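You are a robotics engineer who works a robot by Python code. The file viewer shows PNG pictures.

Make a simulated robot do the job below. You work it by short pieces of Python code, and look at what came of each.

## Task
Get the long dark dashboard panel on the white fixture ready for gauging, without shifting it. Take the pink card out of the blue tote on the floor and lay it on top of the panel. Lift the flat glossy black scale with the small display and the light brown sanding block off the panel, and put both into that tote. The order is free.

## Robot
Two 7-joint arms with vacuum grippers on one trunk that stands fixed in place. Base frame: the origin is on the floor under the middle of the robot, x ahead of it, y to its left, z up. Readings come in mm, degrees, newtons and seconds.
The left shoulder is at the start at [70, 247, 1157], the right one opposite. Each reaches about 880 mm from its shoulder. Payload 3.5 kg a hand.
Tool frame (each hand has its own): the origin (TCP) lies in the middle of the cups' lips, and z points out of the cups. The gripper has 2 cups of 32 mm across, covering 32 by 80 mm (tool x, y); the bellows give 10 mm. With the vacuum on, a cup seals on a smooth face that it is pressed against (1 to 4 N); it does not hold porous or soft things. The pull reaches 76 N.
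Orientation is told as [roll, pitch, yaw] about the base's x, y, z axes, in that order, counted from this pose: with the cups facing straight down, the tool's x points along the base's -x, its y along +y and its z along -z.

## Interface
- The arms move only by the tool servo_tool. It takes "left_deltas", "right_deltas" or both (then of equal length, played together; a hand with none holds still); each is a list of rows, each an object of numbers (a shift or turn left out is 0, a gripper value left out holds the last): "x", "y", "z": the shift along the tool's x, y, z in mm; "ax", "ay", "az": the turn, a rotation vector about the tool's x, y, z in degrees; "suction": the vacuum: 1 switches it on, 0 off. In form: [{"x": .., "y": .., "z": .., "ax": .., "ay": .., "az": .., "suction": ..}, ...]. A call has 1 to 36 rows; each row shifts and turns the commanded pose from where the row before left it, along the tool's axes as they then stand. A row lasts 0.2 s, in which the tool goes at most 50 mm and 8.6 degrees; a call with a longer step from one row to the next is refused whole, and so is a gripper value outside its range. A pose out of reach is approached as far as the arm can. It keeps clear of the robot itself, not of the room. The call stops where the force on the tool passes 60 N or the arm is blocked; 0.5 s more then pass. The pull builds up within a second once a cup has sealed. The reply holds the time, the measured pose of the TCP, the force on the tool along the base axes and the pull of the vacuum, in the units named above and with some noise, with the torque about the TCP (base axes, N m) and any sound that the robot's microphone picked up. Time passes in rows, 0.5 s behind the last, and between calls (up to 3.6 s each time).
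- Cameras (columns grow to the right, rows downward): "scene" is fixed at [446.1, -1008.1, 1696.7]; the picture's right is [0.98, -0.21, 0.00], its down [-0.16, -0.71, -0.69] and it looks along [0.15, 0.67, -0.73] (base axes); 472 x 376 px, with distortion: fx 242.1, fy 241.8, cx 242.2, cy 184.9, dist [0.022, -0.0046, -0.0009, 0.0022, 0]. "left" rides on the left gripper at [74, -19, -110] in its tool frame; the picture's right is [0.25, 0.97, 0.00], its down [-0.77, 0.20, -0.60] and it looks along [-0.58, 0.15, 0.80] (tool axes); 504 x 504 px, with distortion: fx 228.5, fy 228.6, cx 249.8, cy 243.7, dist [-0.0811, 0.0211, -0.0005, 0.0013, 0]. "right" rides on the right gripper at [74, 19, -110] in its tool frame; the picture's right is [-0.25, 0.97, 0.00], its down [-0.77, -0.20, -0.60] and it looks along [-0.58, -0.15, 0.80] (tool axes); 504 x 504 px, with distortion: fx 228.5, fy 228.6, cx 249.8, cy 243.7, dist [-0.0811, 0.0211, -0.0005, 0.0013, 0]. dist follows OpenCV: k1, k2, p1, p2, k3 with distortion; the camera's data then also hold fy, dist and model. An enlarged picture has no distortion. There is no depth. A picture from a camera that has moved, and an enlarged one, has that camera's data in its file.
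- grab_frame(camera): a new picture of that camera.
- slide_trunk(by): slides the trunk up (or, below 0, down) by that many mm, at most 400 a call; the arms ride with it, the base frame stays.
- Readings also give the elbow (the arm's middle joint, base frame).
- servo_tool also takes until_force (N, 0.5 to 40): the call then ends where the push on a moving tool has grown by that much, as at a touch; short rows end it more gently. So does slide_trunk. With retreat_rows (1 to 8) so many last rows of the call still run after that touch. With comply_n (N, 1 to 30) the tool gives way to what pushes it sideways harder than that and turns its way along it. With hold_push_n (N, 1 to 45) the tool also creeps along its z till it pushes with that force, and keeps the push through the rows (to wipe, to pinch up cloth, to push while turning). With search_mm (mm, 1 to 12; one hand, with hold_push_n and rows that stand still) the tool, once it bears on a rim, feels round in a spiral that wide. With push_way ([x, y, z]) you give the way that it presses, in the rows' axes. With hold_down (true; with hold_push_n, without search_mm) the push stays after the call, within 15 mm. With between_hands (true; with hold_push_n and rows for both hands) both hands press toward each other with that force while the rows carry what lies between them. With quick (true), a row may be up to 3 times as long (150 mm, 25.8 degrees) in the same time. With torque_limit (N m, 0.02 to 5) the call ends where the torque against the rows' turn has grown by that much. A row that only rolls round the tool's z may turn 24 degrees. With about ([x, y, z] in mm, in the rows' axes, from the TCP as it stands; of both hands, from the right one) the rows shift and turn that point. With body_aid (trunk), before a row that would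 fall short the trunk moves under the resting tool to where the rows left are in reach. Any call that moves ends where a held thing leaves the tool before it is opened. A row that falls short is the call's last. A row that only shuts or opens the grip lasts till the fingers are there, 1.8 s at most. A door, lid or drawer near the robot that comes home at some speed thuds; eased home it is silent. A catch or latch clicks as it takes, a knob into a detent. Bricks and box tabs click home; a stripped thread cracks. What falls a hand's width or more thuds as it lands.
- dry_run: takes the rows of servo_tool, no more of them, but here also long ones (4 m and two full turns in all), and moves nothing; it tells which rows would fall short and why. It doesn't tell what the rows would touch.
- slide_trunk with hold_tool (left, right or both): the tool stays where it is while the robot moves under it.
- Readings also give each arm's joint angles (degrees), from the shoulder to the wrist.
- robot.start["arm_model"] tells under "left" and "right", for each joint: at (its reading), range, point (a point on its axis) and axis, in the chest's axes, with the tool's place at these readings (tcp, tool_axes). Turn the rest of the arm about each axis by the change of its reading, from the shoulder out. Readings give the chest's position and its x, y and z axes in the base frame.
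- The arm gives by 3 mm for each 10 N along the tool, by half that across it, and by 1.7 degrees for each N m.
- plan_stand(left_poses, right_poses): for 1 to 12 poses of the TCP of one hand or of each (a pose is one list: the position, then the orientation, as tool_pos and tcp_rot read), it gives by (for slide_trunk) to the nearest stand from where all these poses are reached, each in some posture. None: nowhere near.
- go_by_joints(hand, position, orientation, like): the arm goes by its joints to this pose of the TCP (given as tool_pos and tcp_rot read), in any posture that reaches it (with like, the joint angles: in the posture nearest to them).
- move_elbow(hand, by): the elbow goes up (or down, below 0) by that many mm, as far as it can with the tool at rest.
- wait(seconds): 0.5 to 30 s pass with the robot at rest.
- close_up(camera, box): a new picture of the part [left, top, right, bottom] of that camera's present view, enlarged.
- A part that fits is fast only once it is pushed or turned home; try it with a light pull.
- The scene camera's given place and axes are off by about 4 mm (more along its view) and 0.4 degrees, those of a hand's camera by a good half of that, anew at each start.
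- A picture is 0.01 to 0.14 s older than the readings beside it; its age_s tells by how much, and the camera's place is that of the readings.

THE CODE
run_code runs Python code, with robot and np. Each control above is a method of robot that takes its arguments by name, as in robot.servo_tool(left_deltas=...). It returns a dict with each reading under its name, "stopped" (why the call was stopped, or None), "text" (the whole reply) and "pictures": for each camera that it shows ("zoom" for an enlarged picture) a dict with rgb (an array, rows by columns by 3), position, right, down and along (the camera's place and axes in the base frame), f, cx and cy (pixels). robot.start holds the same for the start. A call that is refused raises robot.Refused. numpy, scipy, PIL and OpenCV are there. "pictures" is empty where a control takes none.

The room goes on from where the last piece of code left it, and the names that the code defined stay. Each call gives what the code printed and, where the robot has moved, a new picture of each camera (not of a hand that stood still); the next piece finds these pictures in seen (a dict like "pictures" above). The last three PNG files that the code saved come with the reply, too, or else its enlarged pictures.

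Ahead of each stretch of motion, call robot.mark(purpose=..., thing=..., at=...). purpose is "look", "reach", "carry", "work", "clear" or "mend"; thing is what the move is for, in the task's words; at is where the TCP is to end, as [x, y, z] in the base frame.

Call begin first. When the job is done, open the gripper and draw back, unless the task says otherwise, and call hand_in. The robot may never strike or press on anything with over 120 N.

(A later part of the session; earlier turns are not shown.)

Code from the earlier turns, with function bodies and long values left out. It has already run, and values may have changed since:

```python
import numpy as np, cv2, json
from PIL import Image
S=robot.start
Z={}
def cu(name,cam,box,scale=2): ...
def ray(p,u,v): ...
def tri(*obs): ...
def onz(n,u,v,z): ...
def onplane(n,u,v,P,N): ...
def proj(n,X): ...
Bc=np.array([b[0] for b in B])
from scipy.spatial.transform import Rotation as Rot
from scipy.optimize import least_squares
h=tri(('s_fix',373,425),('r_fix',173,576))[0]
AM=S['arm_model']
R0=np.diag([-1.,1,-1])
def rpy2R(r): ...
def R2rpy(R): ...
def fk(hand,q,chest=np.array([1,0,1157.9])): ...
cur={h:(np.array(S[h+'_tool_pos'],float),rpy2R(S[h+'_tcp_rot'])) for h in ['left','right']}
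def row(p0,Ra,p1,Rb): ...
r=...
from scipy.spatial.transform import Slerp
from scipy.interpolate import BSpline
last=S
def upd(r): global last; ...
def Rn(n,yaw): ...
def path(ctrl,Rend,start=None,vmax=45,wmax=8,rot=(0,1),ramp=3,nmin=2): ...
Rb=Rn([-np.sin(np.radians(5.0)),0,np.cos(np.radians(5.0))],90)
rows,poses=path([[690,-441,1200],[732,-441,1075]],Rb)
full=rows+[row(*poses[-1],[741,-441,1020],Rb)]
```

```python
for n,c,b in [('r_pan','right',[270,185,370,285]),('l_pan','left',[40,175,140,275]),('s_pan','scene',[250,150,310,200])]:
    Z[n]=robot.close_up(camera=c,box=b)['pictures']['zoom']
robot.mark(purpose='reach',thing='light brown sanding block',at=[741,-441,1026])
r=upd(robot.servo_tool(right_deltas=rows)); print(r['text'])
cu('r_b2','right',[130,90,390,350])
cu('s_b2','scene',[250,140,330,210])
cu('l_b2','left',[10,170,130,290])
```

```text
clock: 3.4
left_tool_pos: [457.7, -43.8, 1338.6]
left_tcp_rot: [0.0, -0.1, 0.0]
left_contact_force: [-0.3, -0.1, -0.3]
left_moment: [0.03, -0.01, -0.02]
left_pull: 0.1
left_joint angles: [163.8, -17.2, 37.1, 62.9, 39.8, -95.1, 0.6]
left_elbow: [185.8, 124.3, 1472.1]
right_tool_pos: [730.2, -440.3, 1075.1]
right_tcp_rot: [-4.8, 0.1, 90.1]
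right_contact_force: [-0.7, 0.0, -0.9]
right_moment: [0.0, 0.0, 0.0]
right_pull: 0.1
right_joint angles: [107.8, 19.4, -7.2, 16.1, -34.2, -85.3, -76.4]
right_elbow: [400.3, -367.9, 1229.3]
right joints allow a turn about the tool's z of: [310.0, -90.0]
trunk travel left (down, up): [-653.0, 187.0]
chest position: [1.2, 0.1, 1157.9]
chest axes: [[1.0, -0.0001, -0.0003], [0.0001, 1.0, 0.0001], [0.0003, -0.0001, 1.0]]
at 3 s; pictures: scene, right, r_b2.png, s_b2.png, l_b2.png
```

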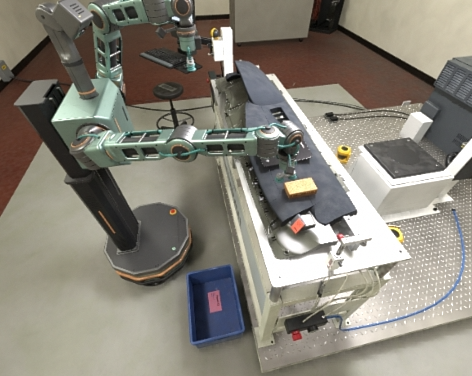

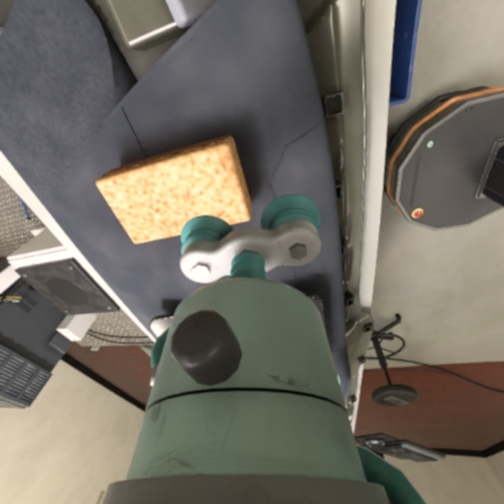

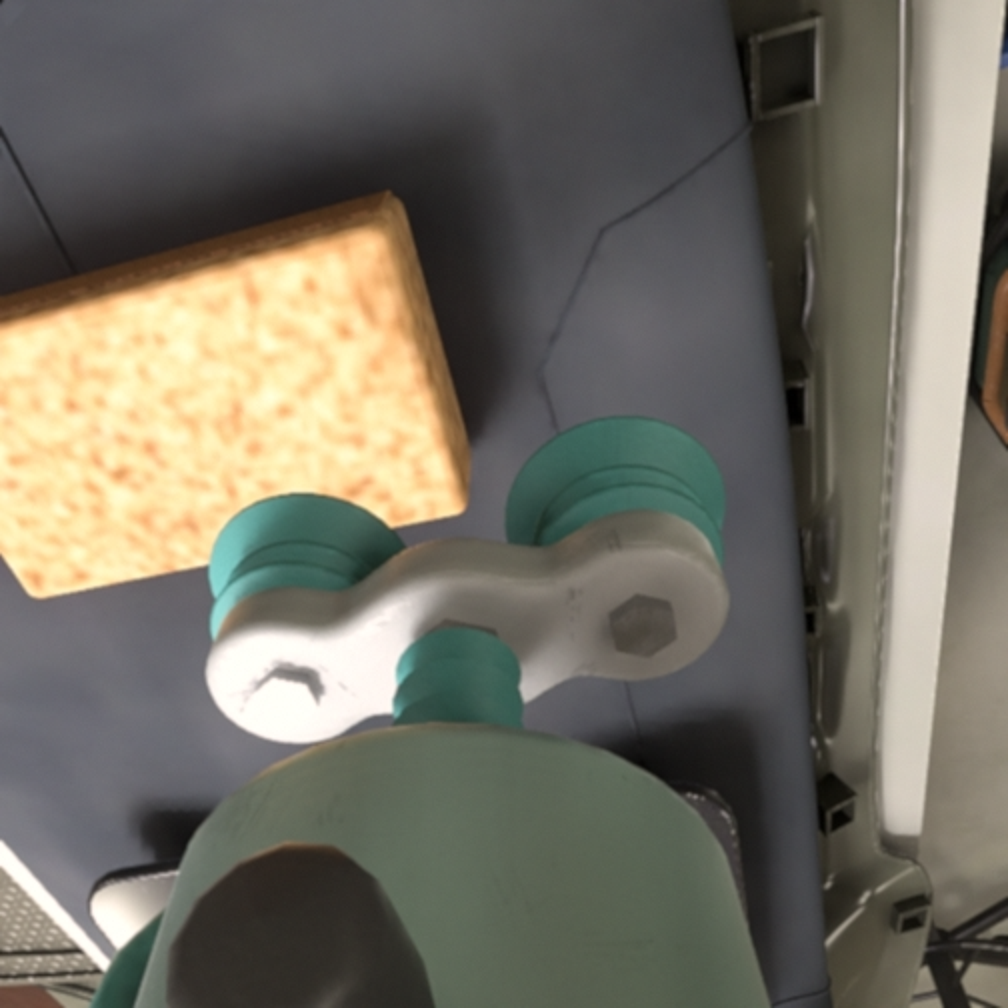

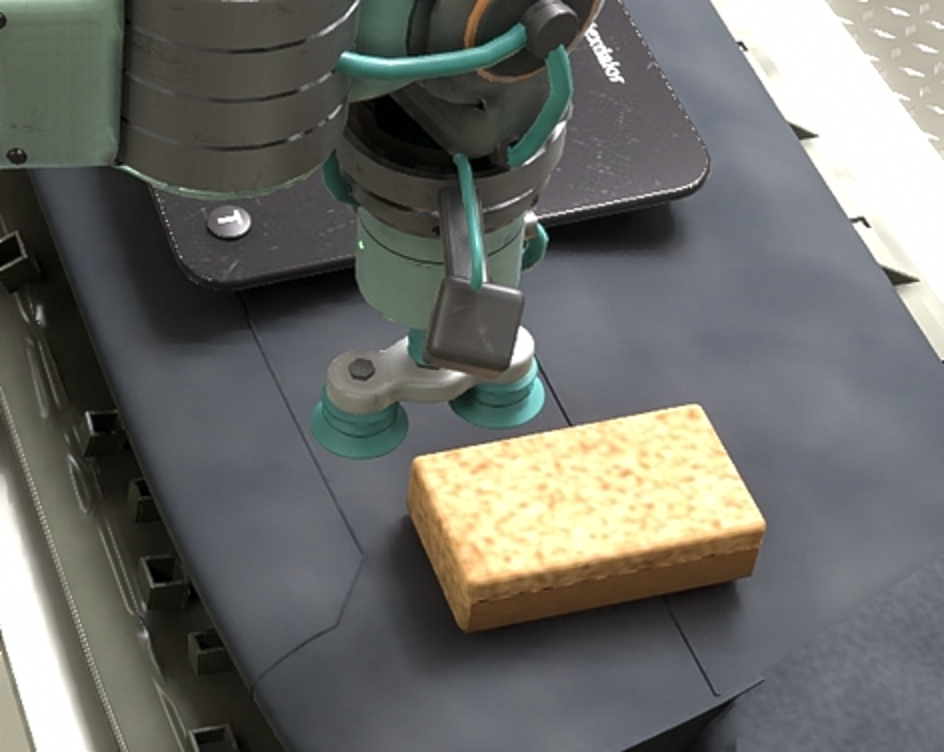

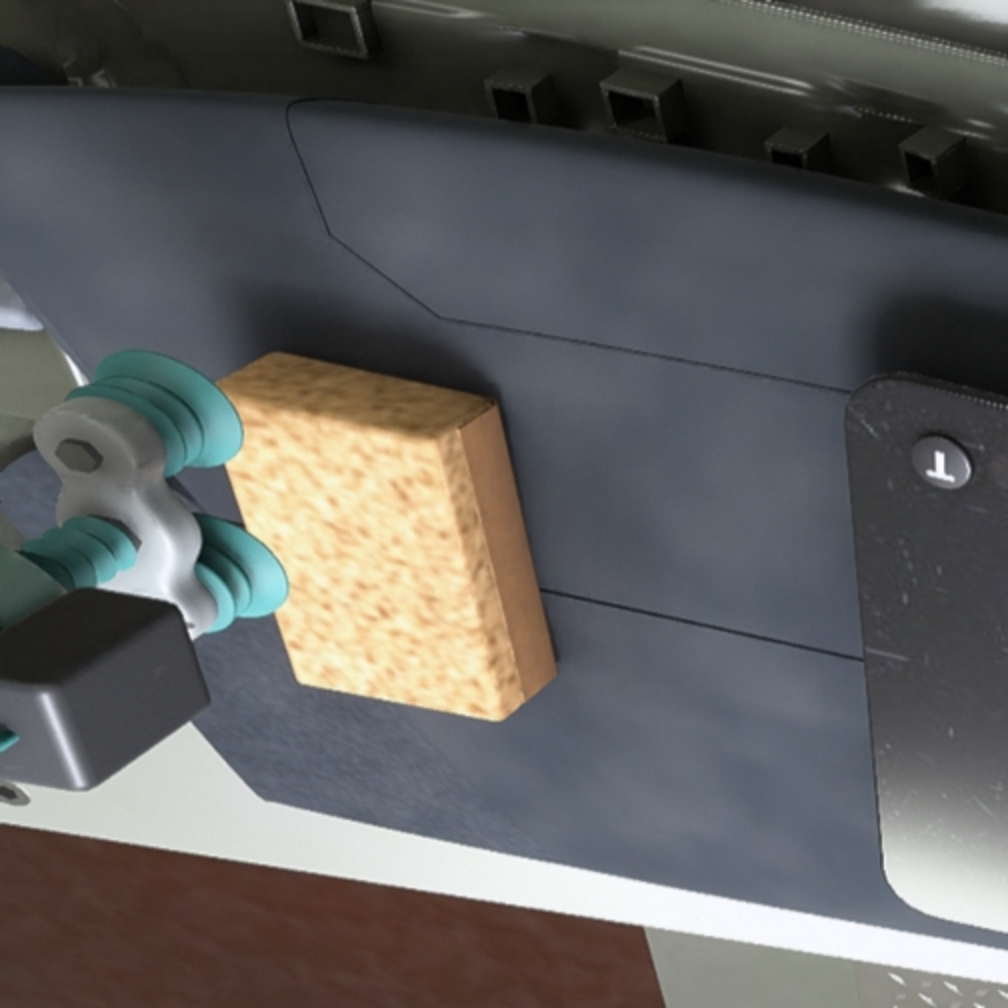

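```python
p=cu('r_b3','right',[80,110,330,360])
im=np.array(Image.open('r_b3.png'))
def dot(im,uv,c=(255,0,0),r=2): cv2.circle(im,(int(round(uv[0])),int(round(uv[1]))),r,c,-1)
P0,Rc=cur['right']
for s in (-24,24):
    for a in np.linspace(0,2*np.pi,40): dot(im,proj(p,P0+Rc@[16*np.cos(a),s+16*np.sin(a),0]),r=1)
for b in Bc: dot(im,proj(p,b),(0,0,255),4)
for a in np.linspace(0,2*np.pi,40): dot(im,proj(p,[765+16*np.cos(a),-441+16*np.sin(a),1027.5]),(0,160,0))
Image.fromarray(im).save('r_b3.png')
print(tri(('r_b2',541,372),('s_block',93,446),('l_block',595,121)))
print(tri(('r_b2',602,231),('s_b2',337,626),('l_b2',331,234)))
print(tri(('r_b2',462,512),('s_block',184,274),('l_block',590,326)),tri(('r_b2',34,598),('s_block',681,180),('l_block',695,801)),tri(('r_b2',386,224),('s_block',281,493),('l_block',194,249)))
```

```text
(array([ 721.6, -431.1,  992.6]), array([4.2, 3.6, 1.4]))
(array([ 702.6, -458.2,  989.6]), array([4.4, 3.8, 2. ]))
(array([ 742.2, -416.2, 1024. ]), array([3.6, 3.6, 0.8])) (array([ 849. , -418.4, 1031.2]), array([3.3, 3.1, 0.9])) (array([ 740.5, -477.7, 1025.5]), array([4.8, 3.5, 2.3]))
at 3 s; pictures: r_b3.png
```

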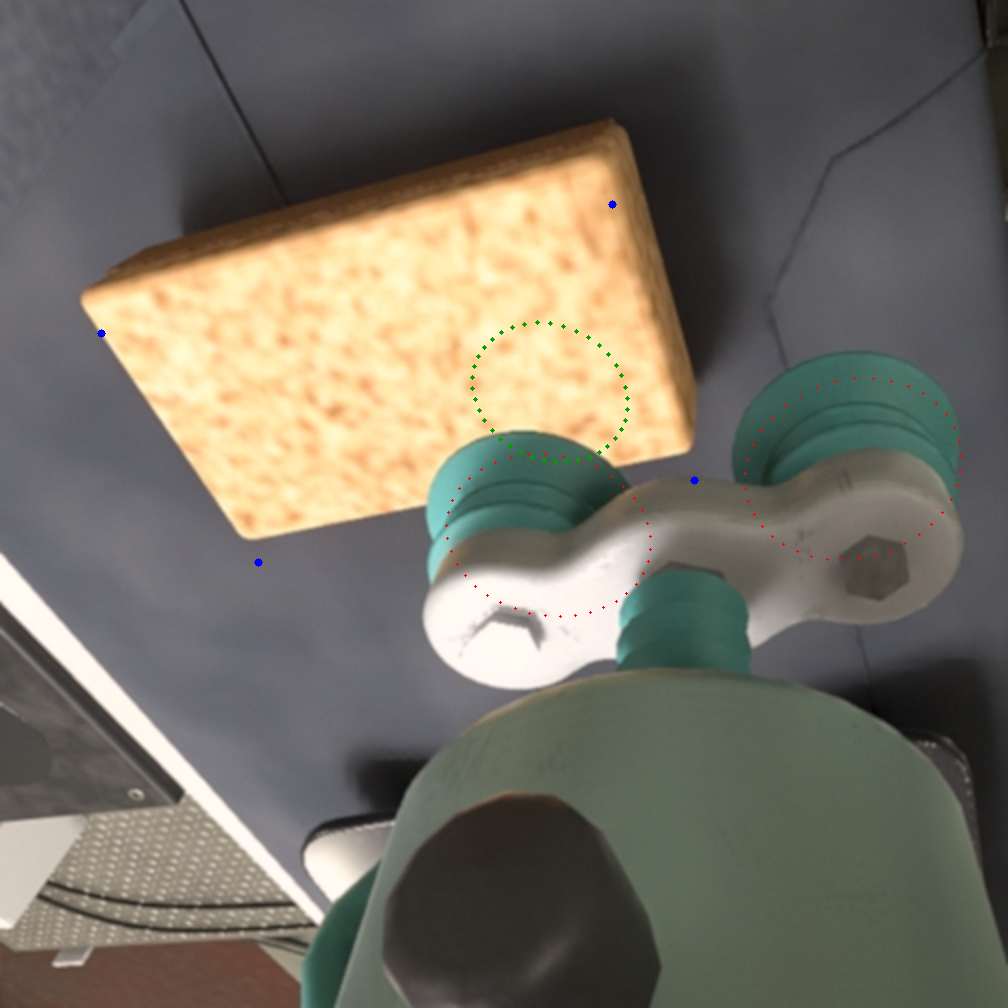

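```python
F={
'T':[('s_scale',220,546),('r_scale',232,304),('l_scale',231,199)],
'H':[('s_scale',692,279),('r_scale',541,809),('l_scale',541,808)],
'r':[('s_scale',735,364),('r_scale',374,828),('l_scale',392,779)],
's1':[('s_scale',576,390),('r_scale',390,683),('l_scale',402,637)],
's2':[('s_scale',658,187),('r_scale',724,802),('l_scale',700,858)],
's3':[('s_scale',497,551),('r_scale',143,579),('l_scale',163,446)],
'd1':[('s_scale',109,369),('l_scale',607,241)],'d2':[('s_scale',182,356),('l_scale',603,329)],'d3':[('s_scale',236,487),('l_scale',346,266)],'d4':[('s_scale',159,501),('l_scale',345,178)],
'bspot':[('s_block',549,300),('l_block',497,620),('r_block',497,517),('r_b3',332,411)],
'b1':[('s_block',184,274),('l_block',590,326),('r_b3',686,449)],
'b2':[('s_block',681,180),('l_block',695,801),('r_b3',246,539)],
'b3':[('s_block',797,391),('l_block',355,738),('r_b3',82,299)],
'b4':[('s_block',281,493),('l_block',194,249),('r_b3',611,155)],
'k1':[('r_b3',769,305),('s_block',93,446),('l_block',595,121)],
'k2':[('r_b3',833,159),('s_b2',337,626),('l_b2',331,234)],
'c1':[('s_tote',379,283),('r_tote',666,397),('l_tote',759,431)],
'c2':[('s_tote',463,266),('r_tote',694,540),('l_tote',750,579)],
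'c3':[('s_tote',485,416),('r_tote',511,599),('l_tote',554,515)],
'c4':[('s_tote',396,436),('r_tote',476,462),('l_tote',556,362)],
'hole':[('s_fix',373,425),('r_fix',173,576)],
'bolt':[('r_b3',877,568),('s_b2',362,368),('l_b2',77,455)],
}
lips=[('r_b3',24,[(860,351),(733,450),(959,440),(780,377),(930,380)]),('r_b3',-24,[(520,431),(427,505),(455,452),(590,451)]),
('s_b2',24,[(360,460),(311,425),(408,422)]),('s_b2',-24,[(498,428),(545,395)]),('l_b2',24,[(243,430),(135,350),(200,467)]),('l_b2',-24,[(288,583),(250,619)])]
Pl,Rl=cur['right']
ci={'s':0,'r':1,'l':2}
def corr(n,x=None):
    x=CAL if x is None else x
    p=dict(Z[n]); e=x[6*ci[n[0]]:6*ci[n[0]]+6]
    Rm=np.array([p['right'],p['down'],p['along']]).T
    p['position']=p['position']+Rm@e[:3]; Rm=Rm@Rot.from_rotvec(e[3:],degrees=True).as_matrix()
    p['right'],p['down'],p['along']=Rm.T
    return p
def res(x,pr=False):
    out=list(x/np.r_[[4,4,6,.4,.4,.4],[2.5]*3,[.25]*3,[2.5]*3,[.25]*3]); cache={}; pts={}
    g=lambda n: cache.setdefault(n,None) or cache.__setitem__(n,corr(n,x)) or cache[n]
    for k,obs in F.items():
        X,_=tri(*[(g(n),u,v) for n,u,v in obs]); pts[k]=X
        for n,u,v in obs:
            o,d=ray(g(n),u,v); out+=list(np.cross(d,X-o)/(0.4+0.0008*np.linalg.norm(X-o)))
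        if pr: print(k,X,_)
    for n,s,pl in lips:
        for u,v in pl:
            X=onplane(g(n),u,v,Pl,Rl[:,2]); e=np.linalg.norm(X-Pl-Rl[:,1]*s)-16; out.append(e/0.6)
            if pr: print(round(e,1),end=' ')
    out.append((np.mean([pts[k][2] for k in ['c1','c2','c3','c4']])-5)/3)
    b=Rl.T@(pts['bolt']-Pl); out+= [b[0]/0.7,(b[1]-24)/0.7]
    return pts if pr else np.array(out)
sol=least_squares(res,np.zeros(18),loss='soft_l1'); CAL=sol.x; print(np.round(CAL.reshape(3,6),2).tolist())
PT=res(CAL,True)
Sp=np.array([PT[k] for k in ['H','r','s1','s2','s3','d1','d2','d3','d4']]); Ns=np.linalg.svd(Sp-Sp.mean(0))[2][2]; Ns*=np.sign(Ns[2]); Ps=Sp.mean(0); print('\nscale plane',Ps,Ns*100)
for n,pl in [('r_scale',[(300,203),(700,135),(103,400),(117,750),(895,300),(825,680),(300,880),(650,843)]),('l_scale',[(300,117),(700,220),(120,250),(153,650),(830,380),(775,800),(300,801),(600,867)])]:
    print([onplane(corr(n),u,v,Ps,Ns) for u,v in pl])
```

```text
[[-2.88, 0.32, -8.72, -0.21, 0.02, 0.04], [2.99, 3.12, 4.32, 0.2, -0.54, 0.19], [-1.04, -0.6, -0.39, 0.14, -0.07, -0.04]]
T [ 712.6 -276.  1023.1] [0.2 0.3 0.1]
H [ 888.8 -201.9 1038.5] [0.2 0.5 0.4]
r [ 888.  -242.5 1036.5] [0.8 0.3 0.6]
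s1 [ 837.2 -239.5 1032.2] [0.2 0.3 0.1]
s2 [ 894.1 -157.7 1042. ] [0.1 0.1 0.1]
s3 [ 791.9 -297.6 1024.8] [0.4 0.4 0.1]
d1 [ 700.9 -191.2 1025.9] [0.2 0.2]
d2 [ 725.  -191.3 1027.5] [0.3 0.3]
d3 [ 725.  -251.3 1023.3] [0.2 0.2]
d4 [ 700.9 -250.9 1021.8] [0.2 0.2]
bspot [ 808.6 -444.8 1030.2] [0.4 0.1 0.4 0.7]
b1 [ 740.7 -417.2 1024.3] [0.5 0.6 0.5]
b2 [ 847.1 -419.3 1031.1] [0.5 0.4 0.2]
b3 [ 846.5 -478.7 1030.1] [0.4 0.2 0.4]
b4 [ 739.  -477.6 1024.9] [0.6 0.5 1. ]
k1 [ 720.3 -431.7  992.4] [0.4 0.3 0.2]
k2 [ 701.3 -458.4  988.9] [0.3 0.3 0.6]
c1 [ 339.8 -386.5    7.9] [0.3 0.3 0.2]
c2 [ 415.7 -386.6    4.3] [0.3 0.3 0.2]
c3 [ 415.  -514.1    4.5] [0.1 0.3 0.3]
c4 [ 339.  -513.9    5.8] [0.2 0.4 0.3]
hole [ 627.8 -725.9  922. ] [0.4 0.4]
bolt [ 703.8 -440.2 1099.5] [0.2 0.4 0.3]
-0.1 0.1 0.1 -0.2 -0.4 0.2 0.0 0.1 0.1 0.5 0.4 0.1 -0.2 0.5 0.3 0.5 0.5 0.1 1.0 
scale plane [ 794.6 -224.9 1030.3] [-7.3 -6.8 99.5]
[array([ 690.7, -260.4, 1020.2]), array([ 690.8, -180.7, 1025.7]), array([ 735.6, -304. , 1020.5]), array([ 849.2, -306. , 1028.7]), array([ 741.8, -137.5, 1032.4]), array([ 854.6, -138.7, 1040.6]), array([ 906.1, -260.9, 1035.9]), array([ 906.3, -174.2, 1041.9])]
[array([ 688.1, -260.7, 1020. ]), array([ 689. , -170.5, 1026.3]), array([ 736. , -303.8, 1020.6]), array([ 861.4, -304.7, 1029.7]), array([ 724.1, -137.2, 1031.2]), array([ 865.3, -139. , 1041.3]), array([ 905.9, -267.9, 1035.4]), array([ 906. , -185.1, 1041.1])]
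at 3 s; pictures: none, as the robot has not moved
```

```python
def show(r):
    print({k:r[k] for k in r if k.startswith('right') or k in('stopped','clock','chest position') or 'sound' in k})
    if 'sound' in r['text'] or 'hear' in r['text']: print(r['text'])
rows,poses=path([[740,-446,1045],[741.5,-446,1017]],Rb,vmax=5,ramp=1)
rows[-4]['suction']=1
print(len(rows))
r=upd(robot.servo_tool(right_deltas=rows,until_force=3.5)); print(r['text'])
```

```text
13
clock: 6.4
left_tool_pos: [457.2, -43.5, 1338.8]
left_tcp_rot: [0.0, -0.1, 0.0]
left_contact_force: [0.0, 0.3, 1.0]
left_moment: [-0.01, 0.01, -0.01]
left_pull: 0.1
left_joint angles: [163.8, -17.2, 37.1, 62.9, 39.8, -95.1, 0.6]
left_elbow: [189.9, 122.1, 1472.7]
right_tool_pos: [745.2, -447.2, 1027.7]
right_tcp_rot: [-7.2, -0.4, 90.0]
right_contact_force: [0.4, -0.9, -0.2]
right_moment: [-0.03, -0.89, -0.03]
right_pull: 38.0
right_joint angles: [105.2, 18.9, -7.9, 19.7, -25.5, -76.8, -84.8]
right_elbow: [403.1, -366.6, 1215.9]
right joints allow a turn about the tool's z of: [300.0, -80.0]
trunk travel left (down, up): [-653.0, 187.0]
chest position: [0.8, 0.3, 1158.1]
chest axes: [[1.0, 0.0, 0.0001], [0.0, 1.0, -0.0001], [-0.0001, 0.0001, 1.0]]
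stopped in row 13 (right hand): the force on the tool changed by as much as was asked; the commanded pose now lies on the row's line, as far along as the tool got
at 6 s; pictures: scene, right
```

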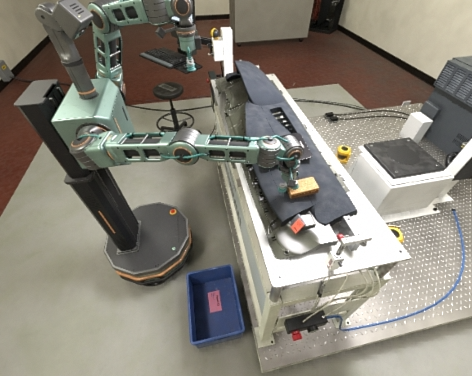

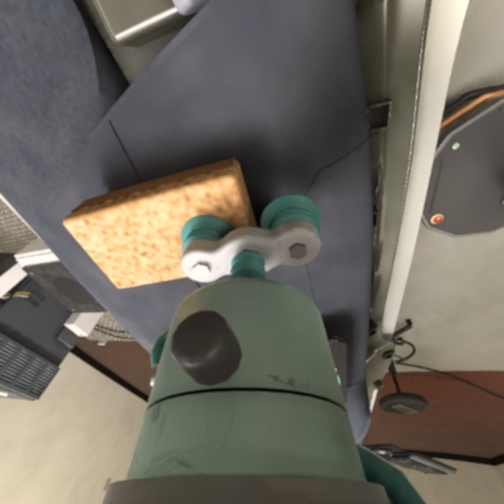

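```python
cu('r_b4','right',[50,110,330,390])
cu('s_b4','scene',[265,150,330,210])
cu('l_b4','left',[10,180,110,280])
```

```text
at 6 s; pictures: r_b4.png, s_b4.png, l_b4.png
```

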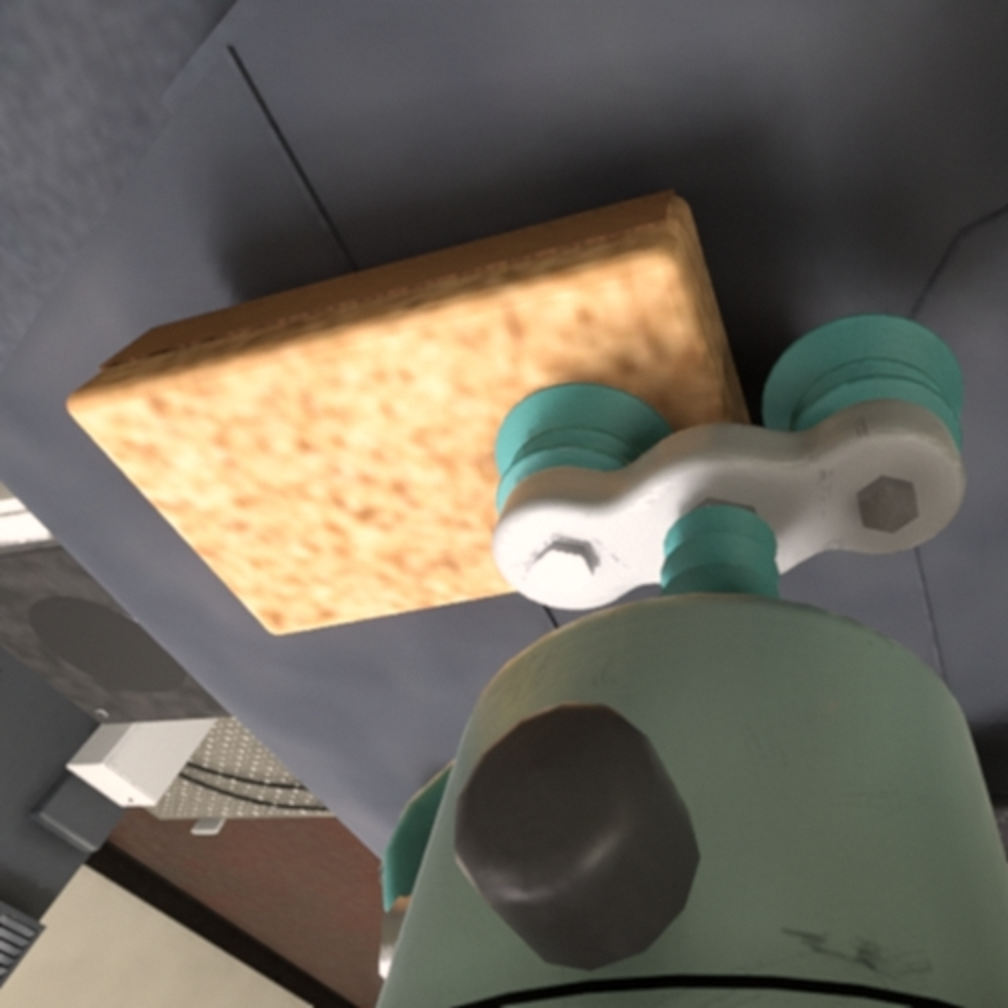

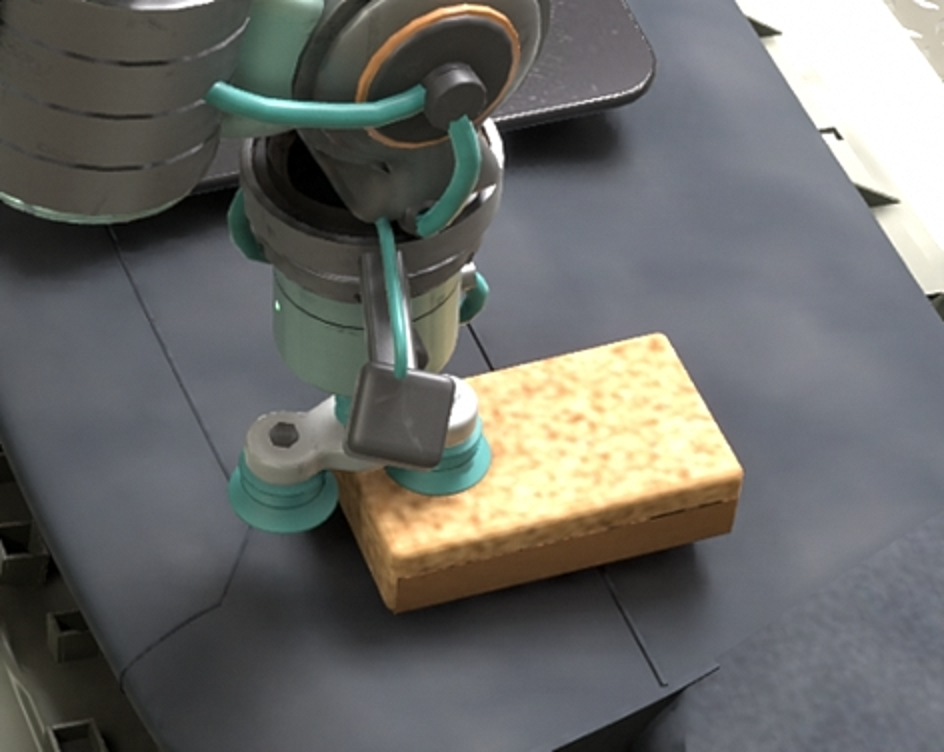

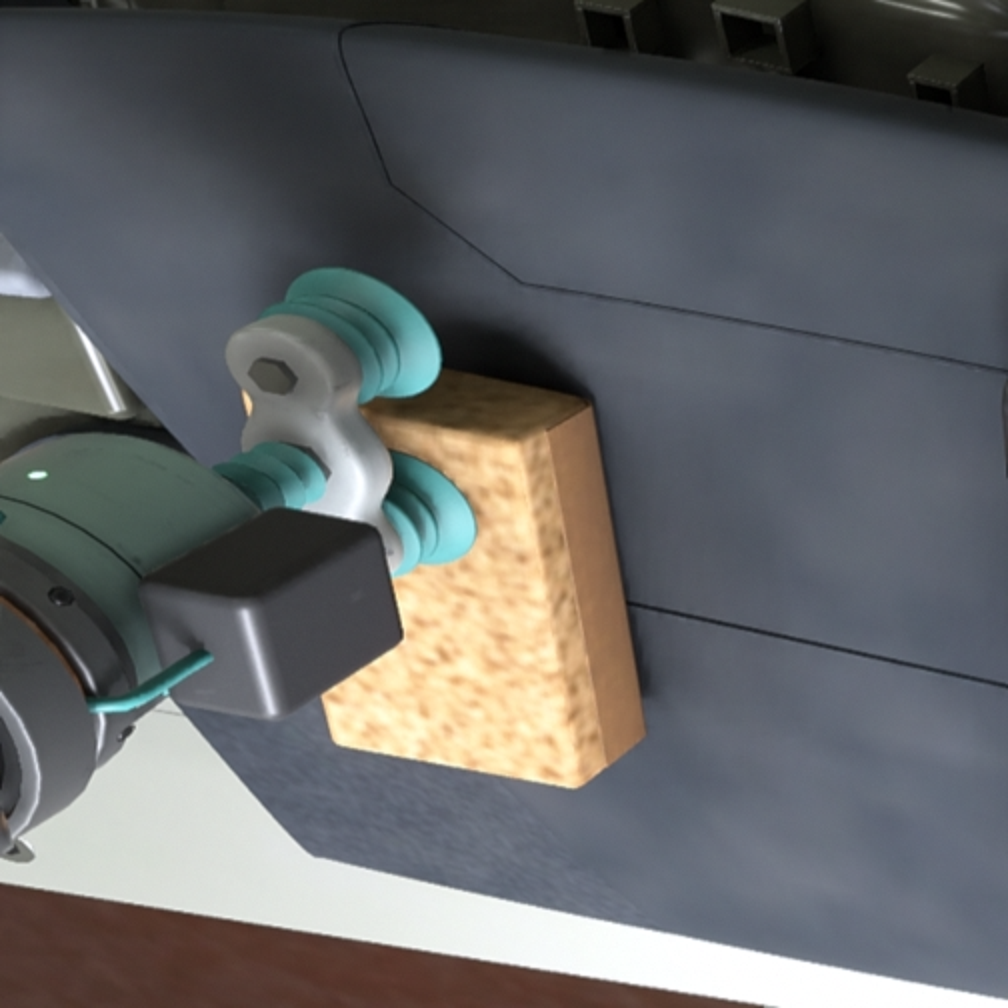

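```python
def ctri(*obs): return tri(*[(corr(n),u,v) for n,u,v in obs])
print('rim',ctri(('s_tote',232,150),('r_tote',760,101),('l_tote',839,204)),ctri(('s_tote',551,86),('r_tote',852,699),('l_tote',792,796)),ctri(('s_tote',638,563),('r_tote',287,870),('l_tote',160,608)),ctri(('s_tote',263,651),('r_tote',106,338)),sep='\n')
print('rim edges',[onz(corr('r_tote'),u,v,175) for u,v in [(430,213),(808,400),(570,790),(192,600)]])
print('floor',[onz(corr('r_tote'),u,v,4) for u,v in [(738,163),(819,670),(330,826),(180,366),(779,420),(580,747),(255,600)]])
P0,Rc=cur['right']
print('block in tool',[Rc.T@(onplane(corr('r_b4'),u,v,P0,Rc[:,2])-P0) for u,v in [(68,406),(277,634),(680,252)]])
st=(np.array([741.5,-446,1021.]),Rb)
Rt=Rot.from_euler('x',2.0,degrees=True).as_matrix()@R0
rows,poses=path([[728,-444,1100],[560,-480,1115],[372,-547,1080],[372,-547,850],[372,-547,660]],Rt,start=st,rot=(0.12,0.7))
print(len(rows)); print(np.array([p[0] for p in poses]))
print(robot.dry_run(right_deltas=rows+[row(*poses[-1],[372,-547,425],Rt)])['text'])
```

```text
rim
(array([ 242.6, -314.5,  178.8]), array([0.4, 0.7, 0.4]))
(array([ 514.3, -314.8,  172. ]), array([1.1, 0.9, 1.5]))
(array([ 512. , -686.3,  176.3]), array([1. , 1.1, 2. ]))
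(array([ 239.9, -683.5,  178.7]), array([0., 0.]))
rim edges [array([ 238. , -493.7,  175. ]), array([ 367.5, -313.4,  175. ]), array([ 515.8, -496.6,  175. ]), array([ 362.4, -687. ,  175. ])]
floor [array([ 245. , -317.6,    4. ]), array([ 509. , -320.7,    4. ]), array([ 509.6, -681.9,    4. ]), array([ 243.8, -681.2,    4. ]), array([ 369.6, -319.1,    4. ]), array([ 509.7, -493. ,    4. ]), array([ 370. , -682.4,    4. ])]
block in tool [array([  33.2, -101.9,   -0. ]), array([ -23.9, -102. ,   -0. ]), array([31.8,  2.9, -0. ])]
22
[[ 738.9 -445.8 1033.2]
 [ 730.1 -446.3 1056.6]
 [ 706.6 -449.6 1085.3]
 [ 669.1 -456.8 1103.3]
 [ 629.4 -465.2 1108.6]
 [ 589.6 -475.  1109.7]
 [ 550.2 -486.  1108.3]
 [ 511.2 -498.1 1104.5]
 [ 472.8 -511.1 1098.7]
 [ 435.6 -524.3 1088.2]
 [ 403.7 -535.7 1065.7]
 [ 382.7 -543.2 1031.6]
 [ 373.4 -546.5  991.9]
 [ 372.  -547.   951. ]
 [ 372.  -547.   910. ]
 [ 372.  -547.   866.5]
 [ 372.  -547.   822.7]
 [ 372.  -547.   778.9]
 [ 372.  -547.   735.1]
 [ 372.  -547.   697.5]
 [ 372.  -547.   672.5]
 [ 372.  -547.   660. ]]
every row is in reach
at 6 s; pictures: scene
```

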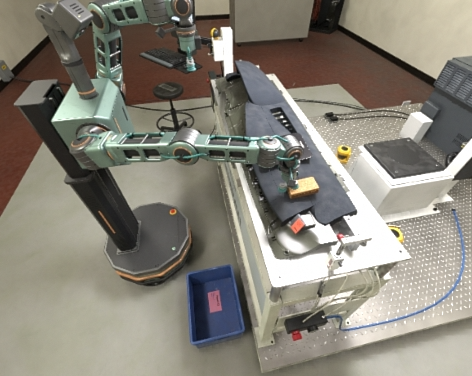

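```python
robot.mark(purpose='carry',thing='light brown sanding block',at=[372,-547,30])
r=upd(robot.servo_tool(right_deltas=rows)); show(r)
cmd=poses[-1]
if r['stopped'] is None and r['right_pull']>30:
    for n,c,b in [('l_pan2','left',[20,170,130,280]),('s_pan2','scene',[250,150,330,214])]:
        cu(n,c,b)
    r=upd(robot.slide_trunk(by=-400)); print(r['text'])
    cu('r_t2','right',[0,0,400,400])
```

```text
{'stopped': None, 'clock': 11.3, 'right_tool_pos': [375.9, -546.6, 664.2], 'right_tcp_rot': [0.6, -0.2, 0.2], 'right_contact_force': [-1.0, 0.3, -0.1], 'right_moment': [-0.89, -0.01, 0.0], 'right_pull': 38.0, 'right_joint angles': [97.4, 31.1, -24.4, 91.1, -21.1, -5.4, -31.9], 'right_elbow': [371.8, -442.6, 1167.7], "right joints allow a turn about the tool's z of": [240.0, -180.0], 'chest position': [0.9, 0.2, 1158.1]}
clock: 17.0
left_tool_pos: [457.9, -43.1, 938.2]
left_tcp_rot: [0.1, -0.1, 0.0]
left_contact_force: [0.2, 0.2, 0.3]
left_moment: [-0.01, 0.0, -0.01]
left_pull: 0.1
left_joint angles: [163.8, -17.2, 37.1, 62.8, 39.4, -95.1, 0.9]
left_elbow: [189.5, 123.2, 1073.5]
right_tool_pos: [376.0, -547.6, 265.3]
right_tcp_rot: [2.1, -0.1, 0.2]
right_contact_force: [0.8, -0.4, 0.1]
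right_moment: [-0.85, 0.01, 0.03]
right_pull: 37.7
right_joint angles: [97.0, 31.2, -25.3, 90.2, -23.5, -6.9, -31.5]
right_elbow: [370.5, -442.9, 767.0]
trunk travel left (down, up): [-253.0, 587.0]
chest position: [-0.3, -0.1, 757.6]
chest axes: [[1.0, 0.0, -0.0001], [0.0, 1.0, 0.0001], [0.0001, -0.0001, 1.0]]
at 17 s; pictures: scene, right, left, l_pan2.png, s_pan2.png, r_t2.png
```

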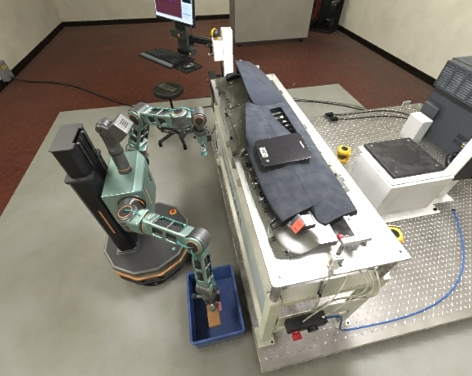

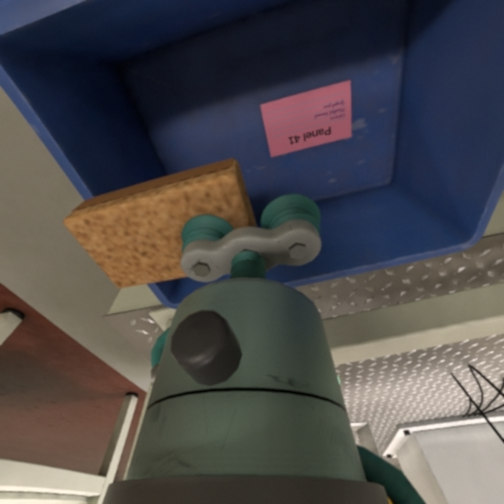

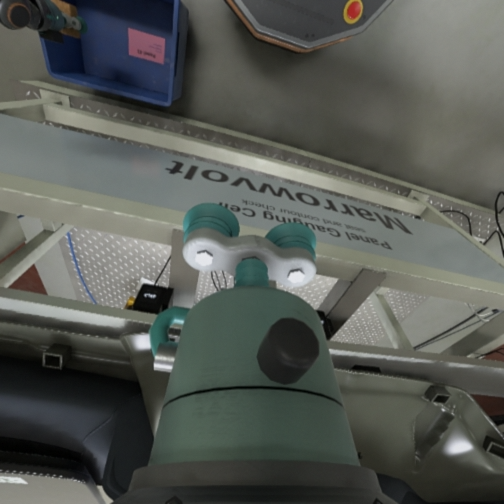

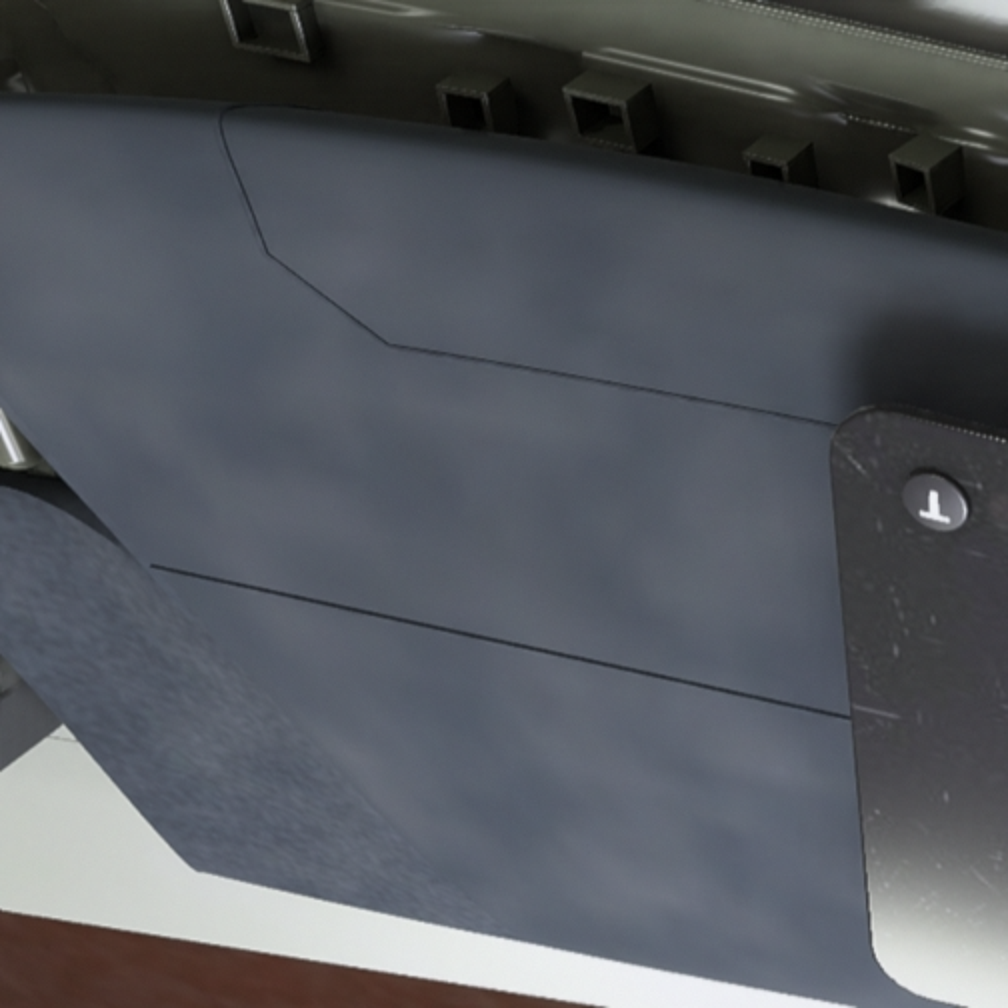

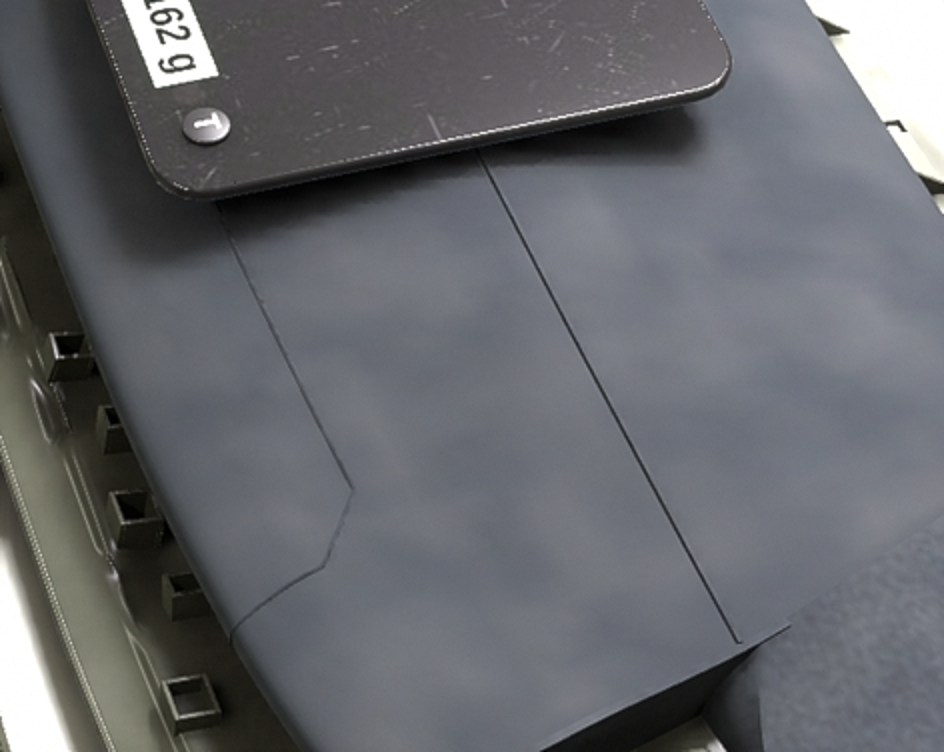

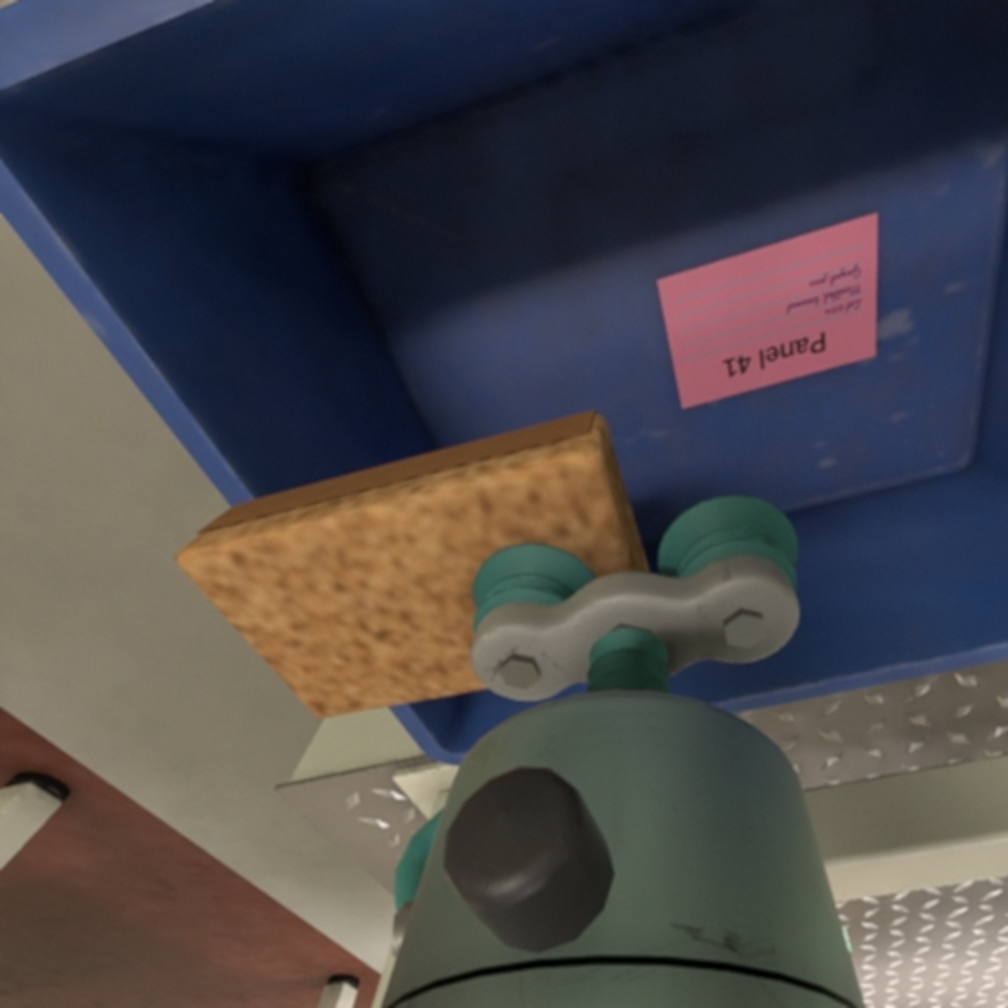

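```python
cc=np.array([onz(corr('r_t2'),u,v,4) for u,v in [(878,212),(876,356),(682,409),(657,280)]]); print(cc,cc.mean(0))
print([ctri(('r_t2',*a),*F[k])[0] for a,k in zip([(878,212),(876,356),(682,409),(657,280)],['c1','c2','c3','c4'])])
print('floor',[onz(corr('r_t2'),u,v,4) for u,v in [(305,165),(972,463),(420,420)]])
print('rim',[onz(corr('r_t2'),u,v,177) for u,v in [(100,290),(230,460),(100,47),(900,665)]])
rows,poses=path([[374,-550,45]],R0)
print(len(rows),robot.dry_run(right_deltas=rows+[row(*poses[-1],[374,-550,25],R0)])['text'])
```

```text
[[ 342.3 -384.6    4. ]
 [ 419.3 -385.1    4. ]
 [ 418.3 -513.6    4. ]
 [ 341.5 -512.7    4. ]] [ 380.4 -449.     4. ]
[array([ 340.3, -386.5,    9. ]), array([ 416.3, -386.8,    7.6]), array([ 415.5, -514. ,    7.4]), array([ 339.6, -513.6,    7.4])]
floor [array([ 242.9, -680.1,    4. ]), array([ 513. , -315.7,    4. ]), array([ 377.9, -686.4,    4. ])]
rim [array([ 282.9, -688.7,  177. ]), array([ 339.4, -687.8,  177. ]), array([ 239.9, -645.5,  177. ]), array([ 520.1, -440. ,  177. ])]
8 every row is in reach
at 17 s; pictures: scene
```

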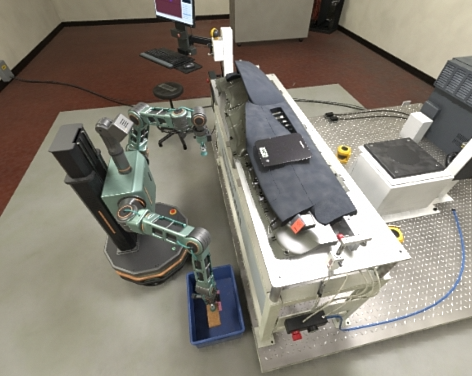

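```python
r=upd(robot.servo_tool(right_deltas=rows)); show(r)
if r['stopped'] is None:
    rows,poses=path([[374,-550,22]],cur['right'][1],vmax=3,ramp=0)
    r=upd(robot.servo_tool(right_deltas=rows,until_force=3)); show(r)
    cu('r_t3','right',[0,50,400,450])
    cu('s_t3','scene',[185,280,245,340])
```

```text
{'stopped': None, 'clock': 19.8, 'right_tool_pos': [372.2, -547.6, 44.2], 'right_tcp_rot': [0.1, -0.2, -0.1], 'right_contact_force': [0.1, 0.4, 0.3], 'right_moment': [-0.86, 0.03, 0.02], 'right_pull': 37.9, 'right_joint angles': [48.0, 30.2, 0.4, 33.4, -20.5, -17.5, -17.2], 'right_elbow': [278.1, -429.8, 527.4], "right joints allow a turn about the tool's z of": [320.0, -240.0], 'chest position': [-0.3, -0.0, 757.5]}
{'stopped': "stopped in row 5 (right hand): the force on the tool changed by as much as was asked; the commanded pose now lies on the row's line, as far along as the tool got", 'clock': 21.3, 'right_tool_pos': [378.2, -553.4, 33.5], 'right_tcp_rot': [-0.3, -0.2, -0.1], 'right_contact_force': [1.1, 0.4, 6.8], 'right_moment': [-1.15, 0.07, -0.02], 'right_pull': 38.1, 'right_joint angles': [39.1, 29.9, 7.0, 17.9, -19.6, -25.5, -16.4], 'right_elbow': [242.3, -421.1, 497.1], "right joints allow a turn about the tool's z of": [260.0, -170.0], 'chest position': [0.4, 0.1, 758.8]}
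at 21 s; pictures: scene, right, r_t3.png, s_t3.png
```

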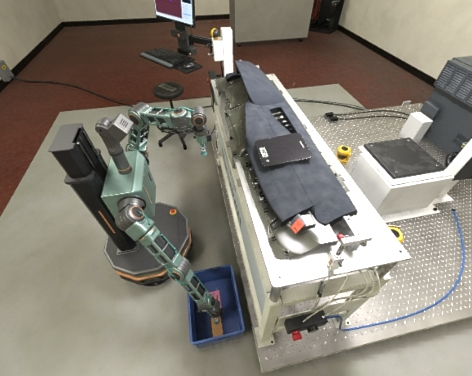

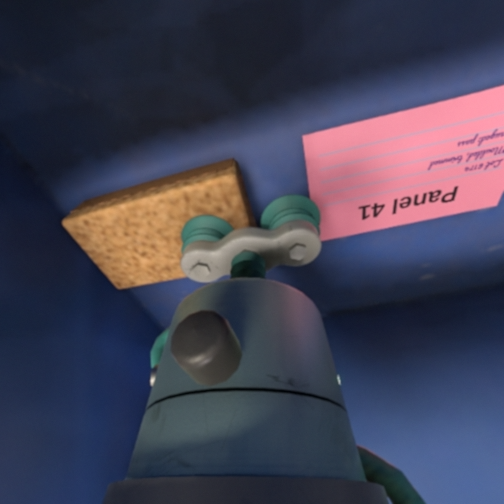

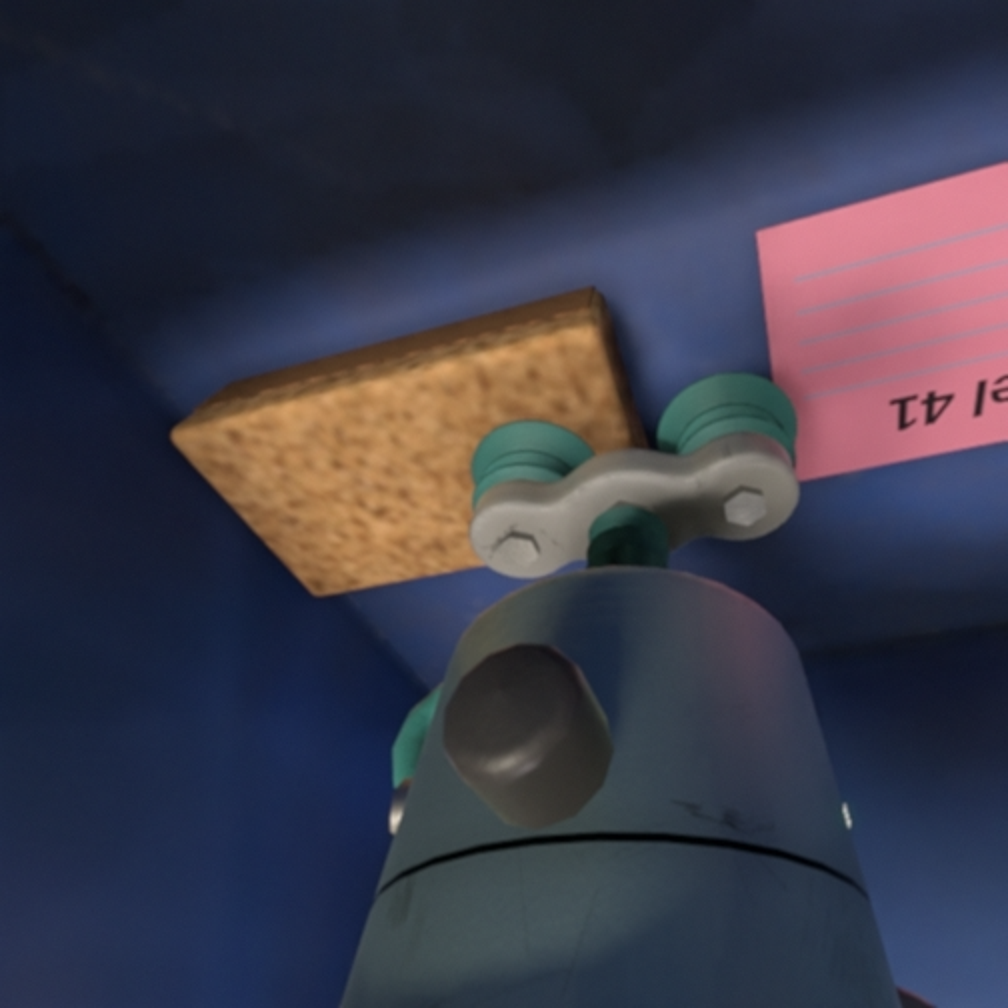

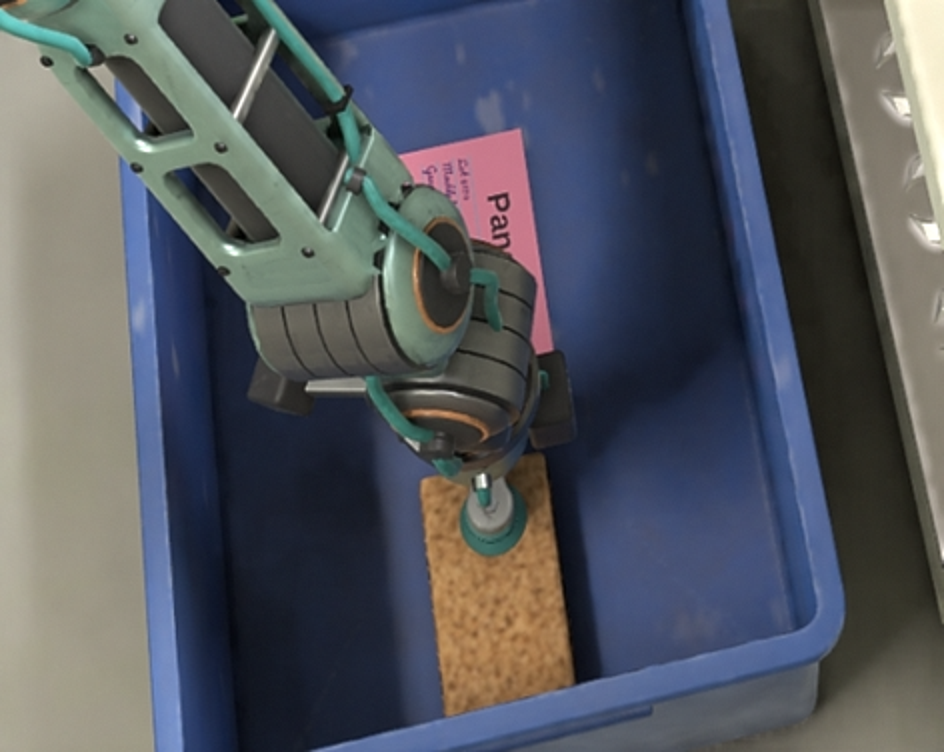

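```python
print([onz(corr('r_t3'),u,v,7) for u,v in [(756,232),(803,480)]], ctri(('r_t3',756,232),('r_t2',657,280),*F['c4']))
robot.mark(purpose='clear',thing='light brown sanding block',at=[376,-550,55])
r=upd(robot.servo_tool(right_deltas=[{'suction':0},{}])); show(r)
if r['right_pull']<2:
    robot.mark(purpose='reach',thing='pink card',at=[366,-450,6])
    rows,poses=path([[376,-550,75],[366,-450,75],[366,-450,22]],R0,vmax=30,ramp=2)
    r=upd(robot.servo_tool(right_deltas=rows)); show(r)
    cu('r_t4','right',[60,60,400,400])
```

```text
[array([ 340.7, -512.9,    7. ]), array([ 415.9, -507.8,    7. ])] (array([ 339.7, -513.5,    8.4]), array([0.7, 1.5, 1.1, 0.9, 0.9]))
{'stopped': None, 'clock': 22.2, 'right_tool_pos': [374.5, -550.7, 32.8], 'right_tcp_rot': [0.1, -0.3, -0.1], 'right_contact_force': [0.0, 0.1, 0.0], 'right_mean force': [0.32, 0.17, 2.14], 'right_moment': [-0.01, -0.01, 0.01], 'right_pull': 0.1, 'right_joint angles': [41.6, 29.7, 3.0, 22.7, -21.4, -22.0, -14.5], 'right_elbow': [253.6, -419.7, 507.0], "right joints allow a turn about the tool's z of": [260.0, -170.0], 'chest position': [1.4, 0.2, 756.6]}
{'stopped': None, 'clock': 24.7, 'right_tool_pos': [364.9, -451.1, 21.0], 'right_tcp_rot': [0.3, 0.0, -0.1], 'right_contact_force': [0.3, 0.1, 0.3], 'right_moment': [0.0, -0.01, -0.03], 'right_pull': 0.0, 'right_joint angles': [53.0, 20.5, -3.3, 48.3, -15.1, -5.9, -13.0], 'right_elbow': [317.8, -375.6, 532.2], "right joints allow a turn about the tool's z of": [300.0, -320.0], 'chest position': [1.4, 0.2, 756.6]}
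at 25 s; pictures: scene, right, r_t4.png
```

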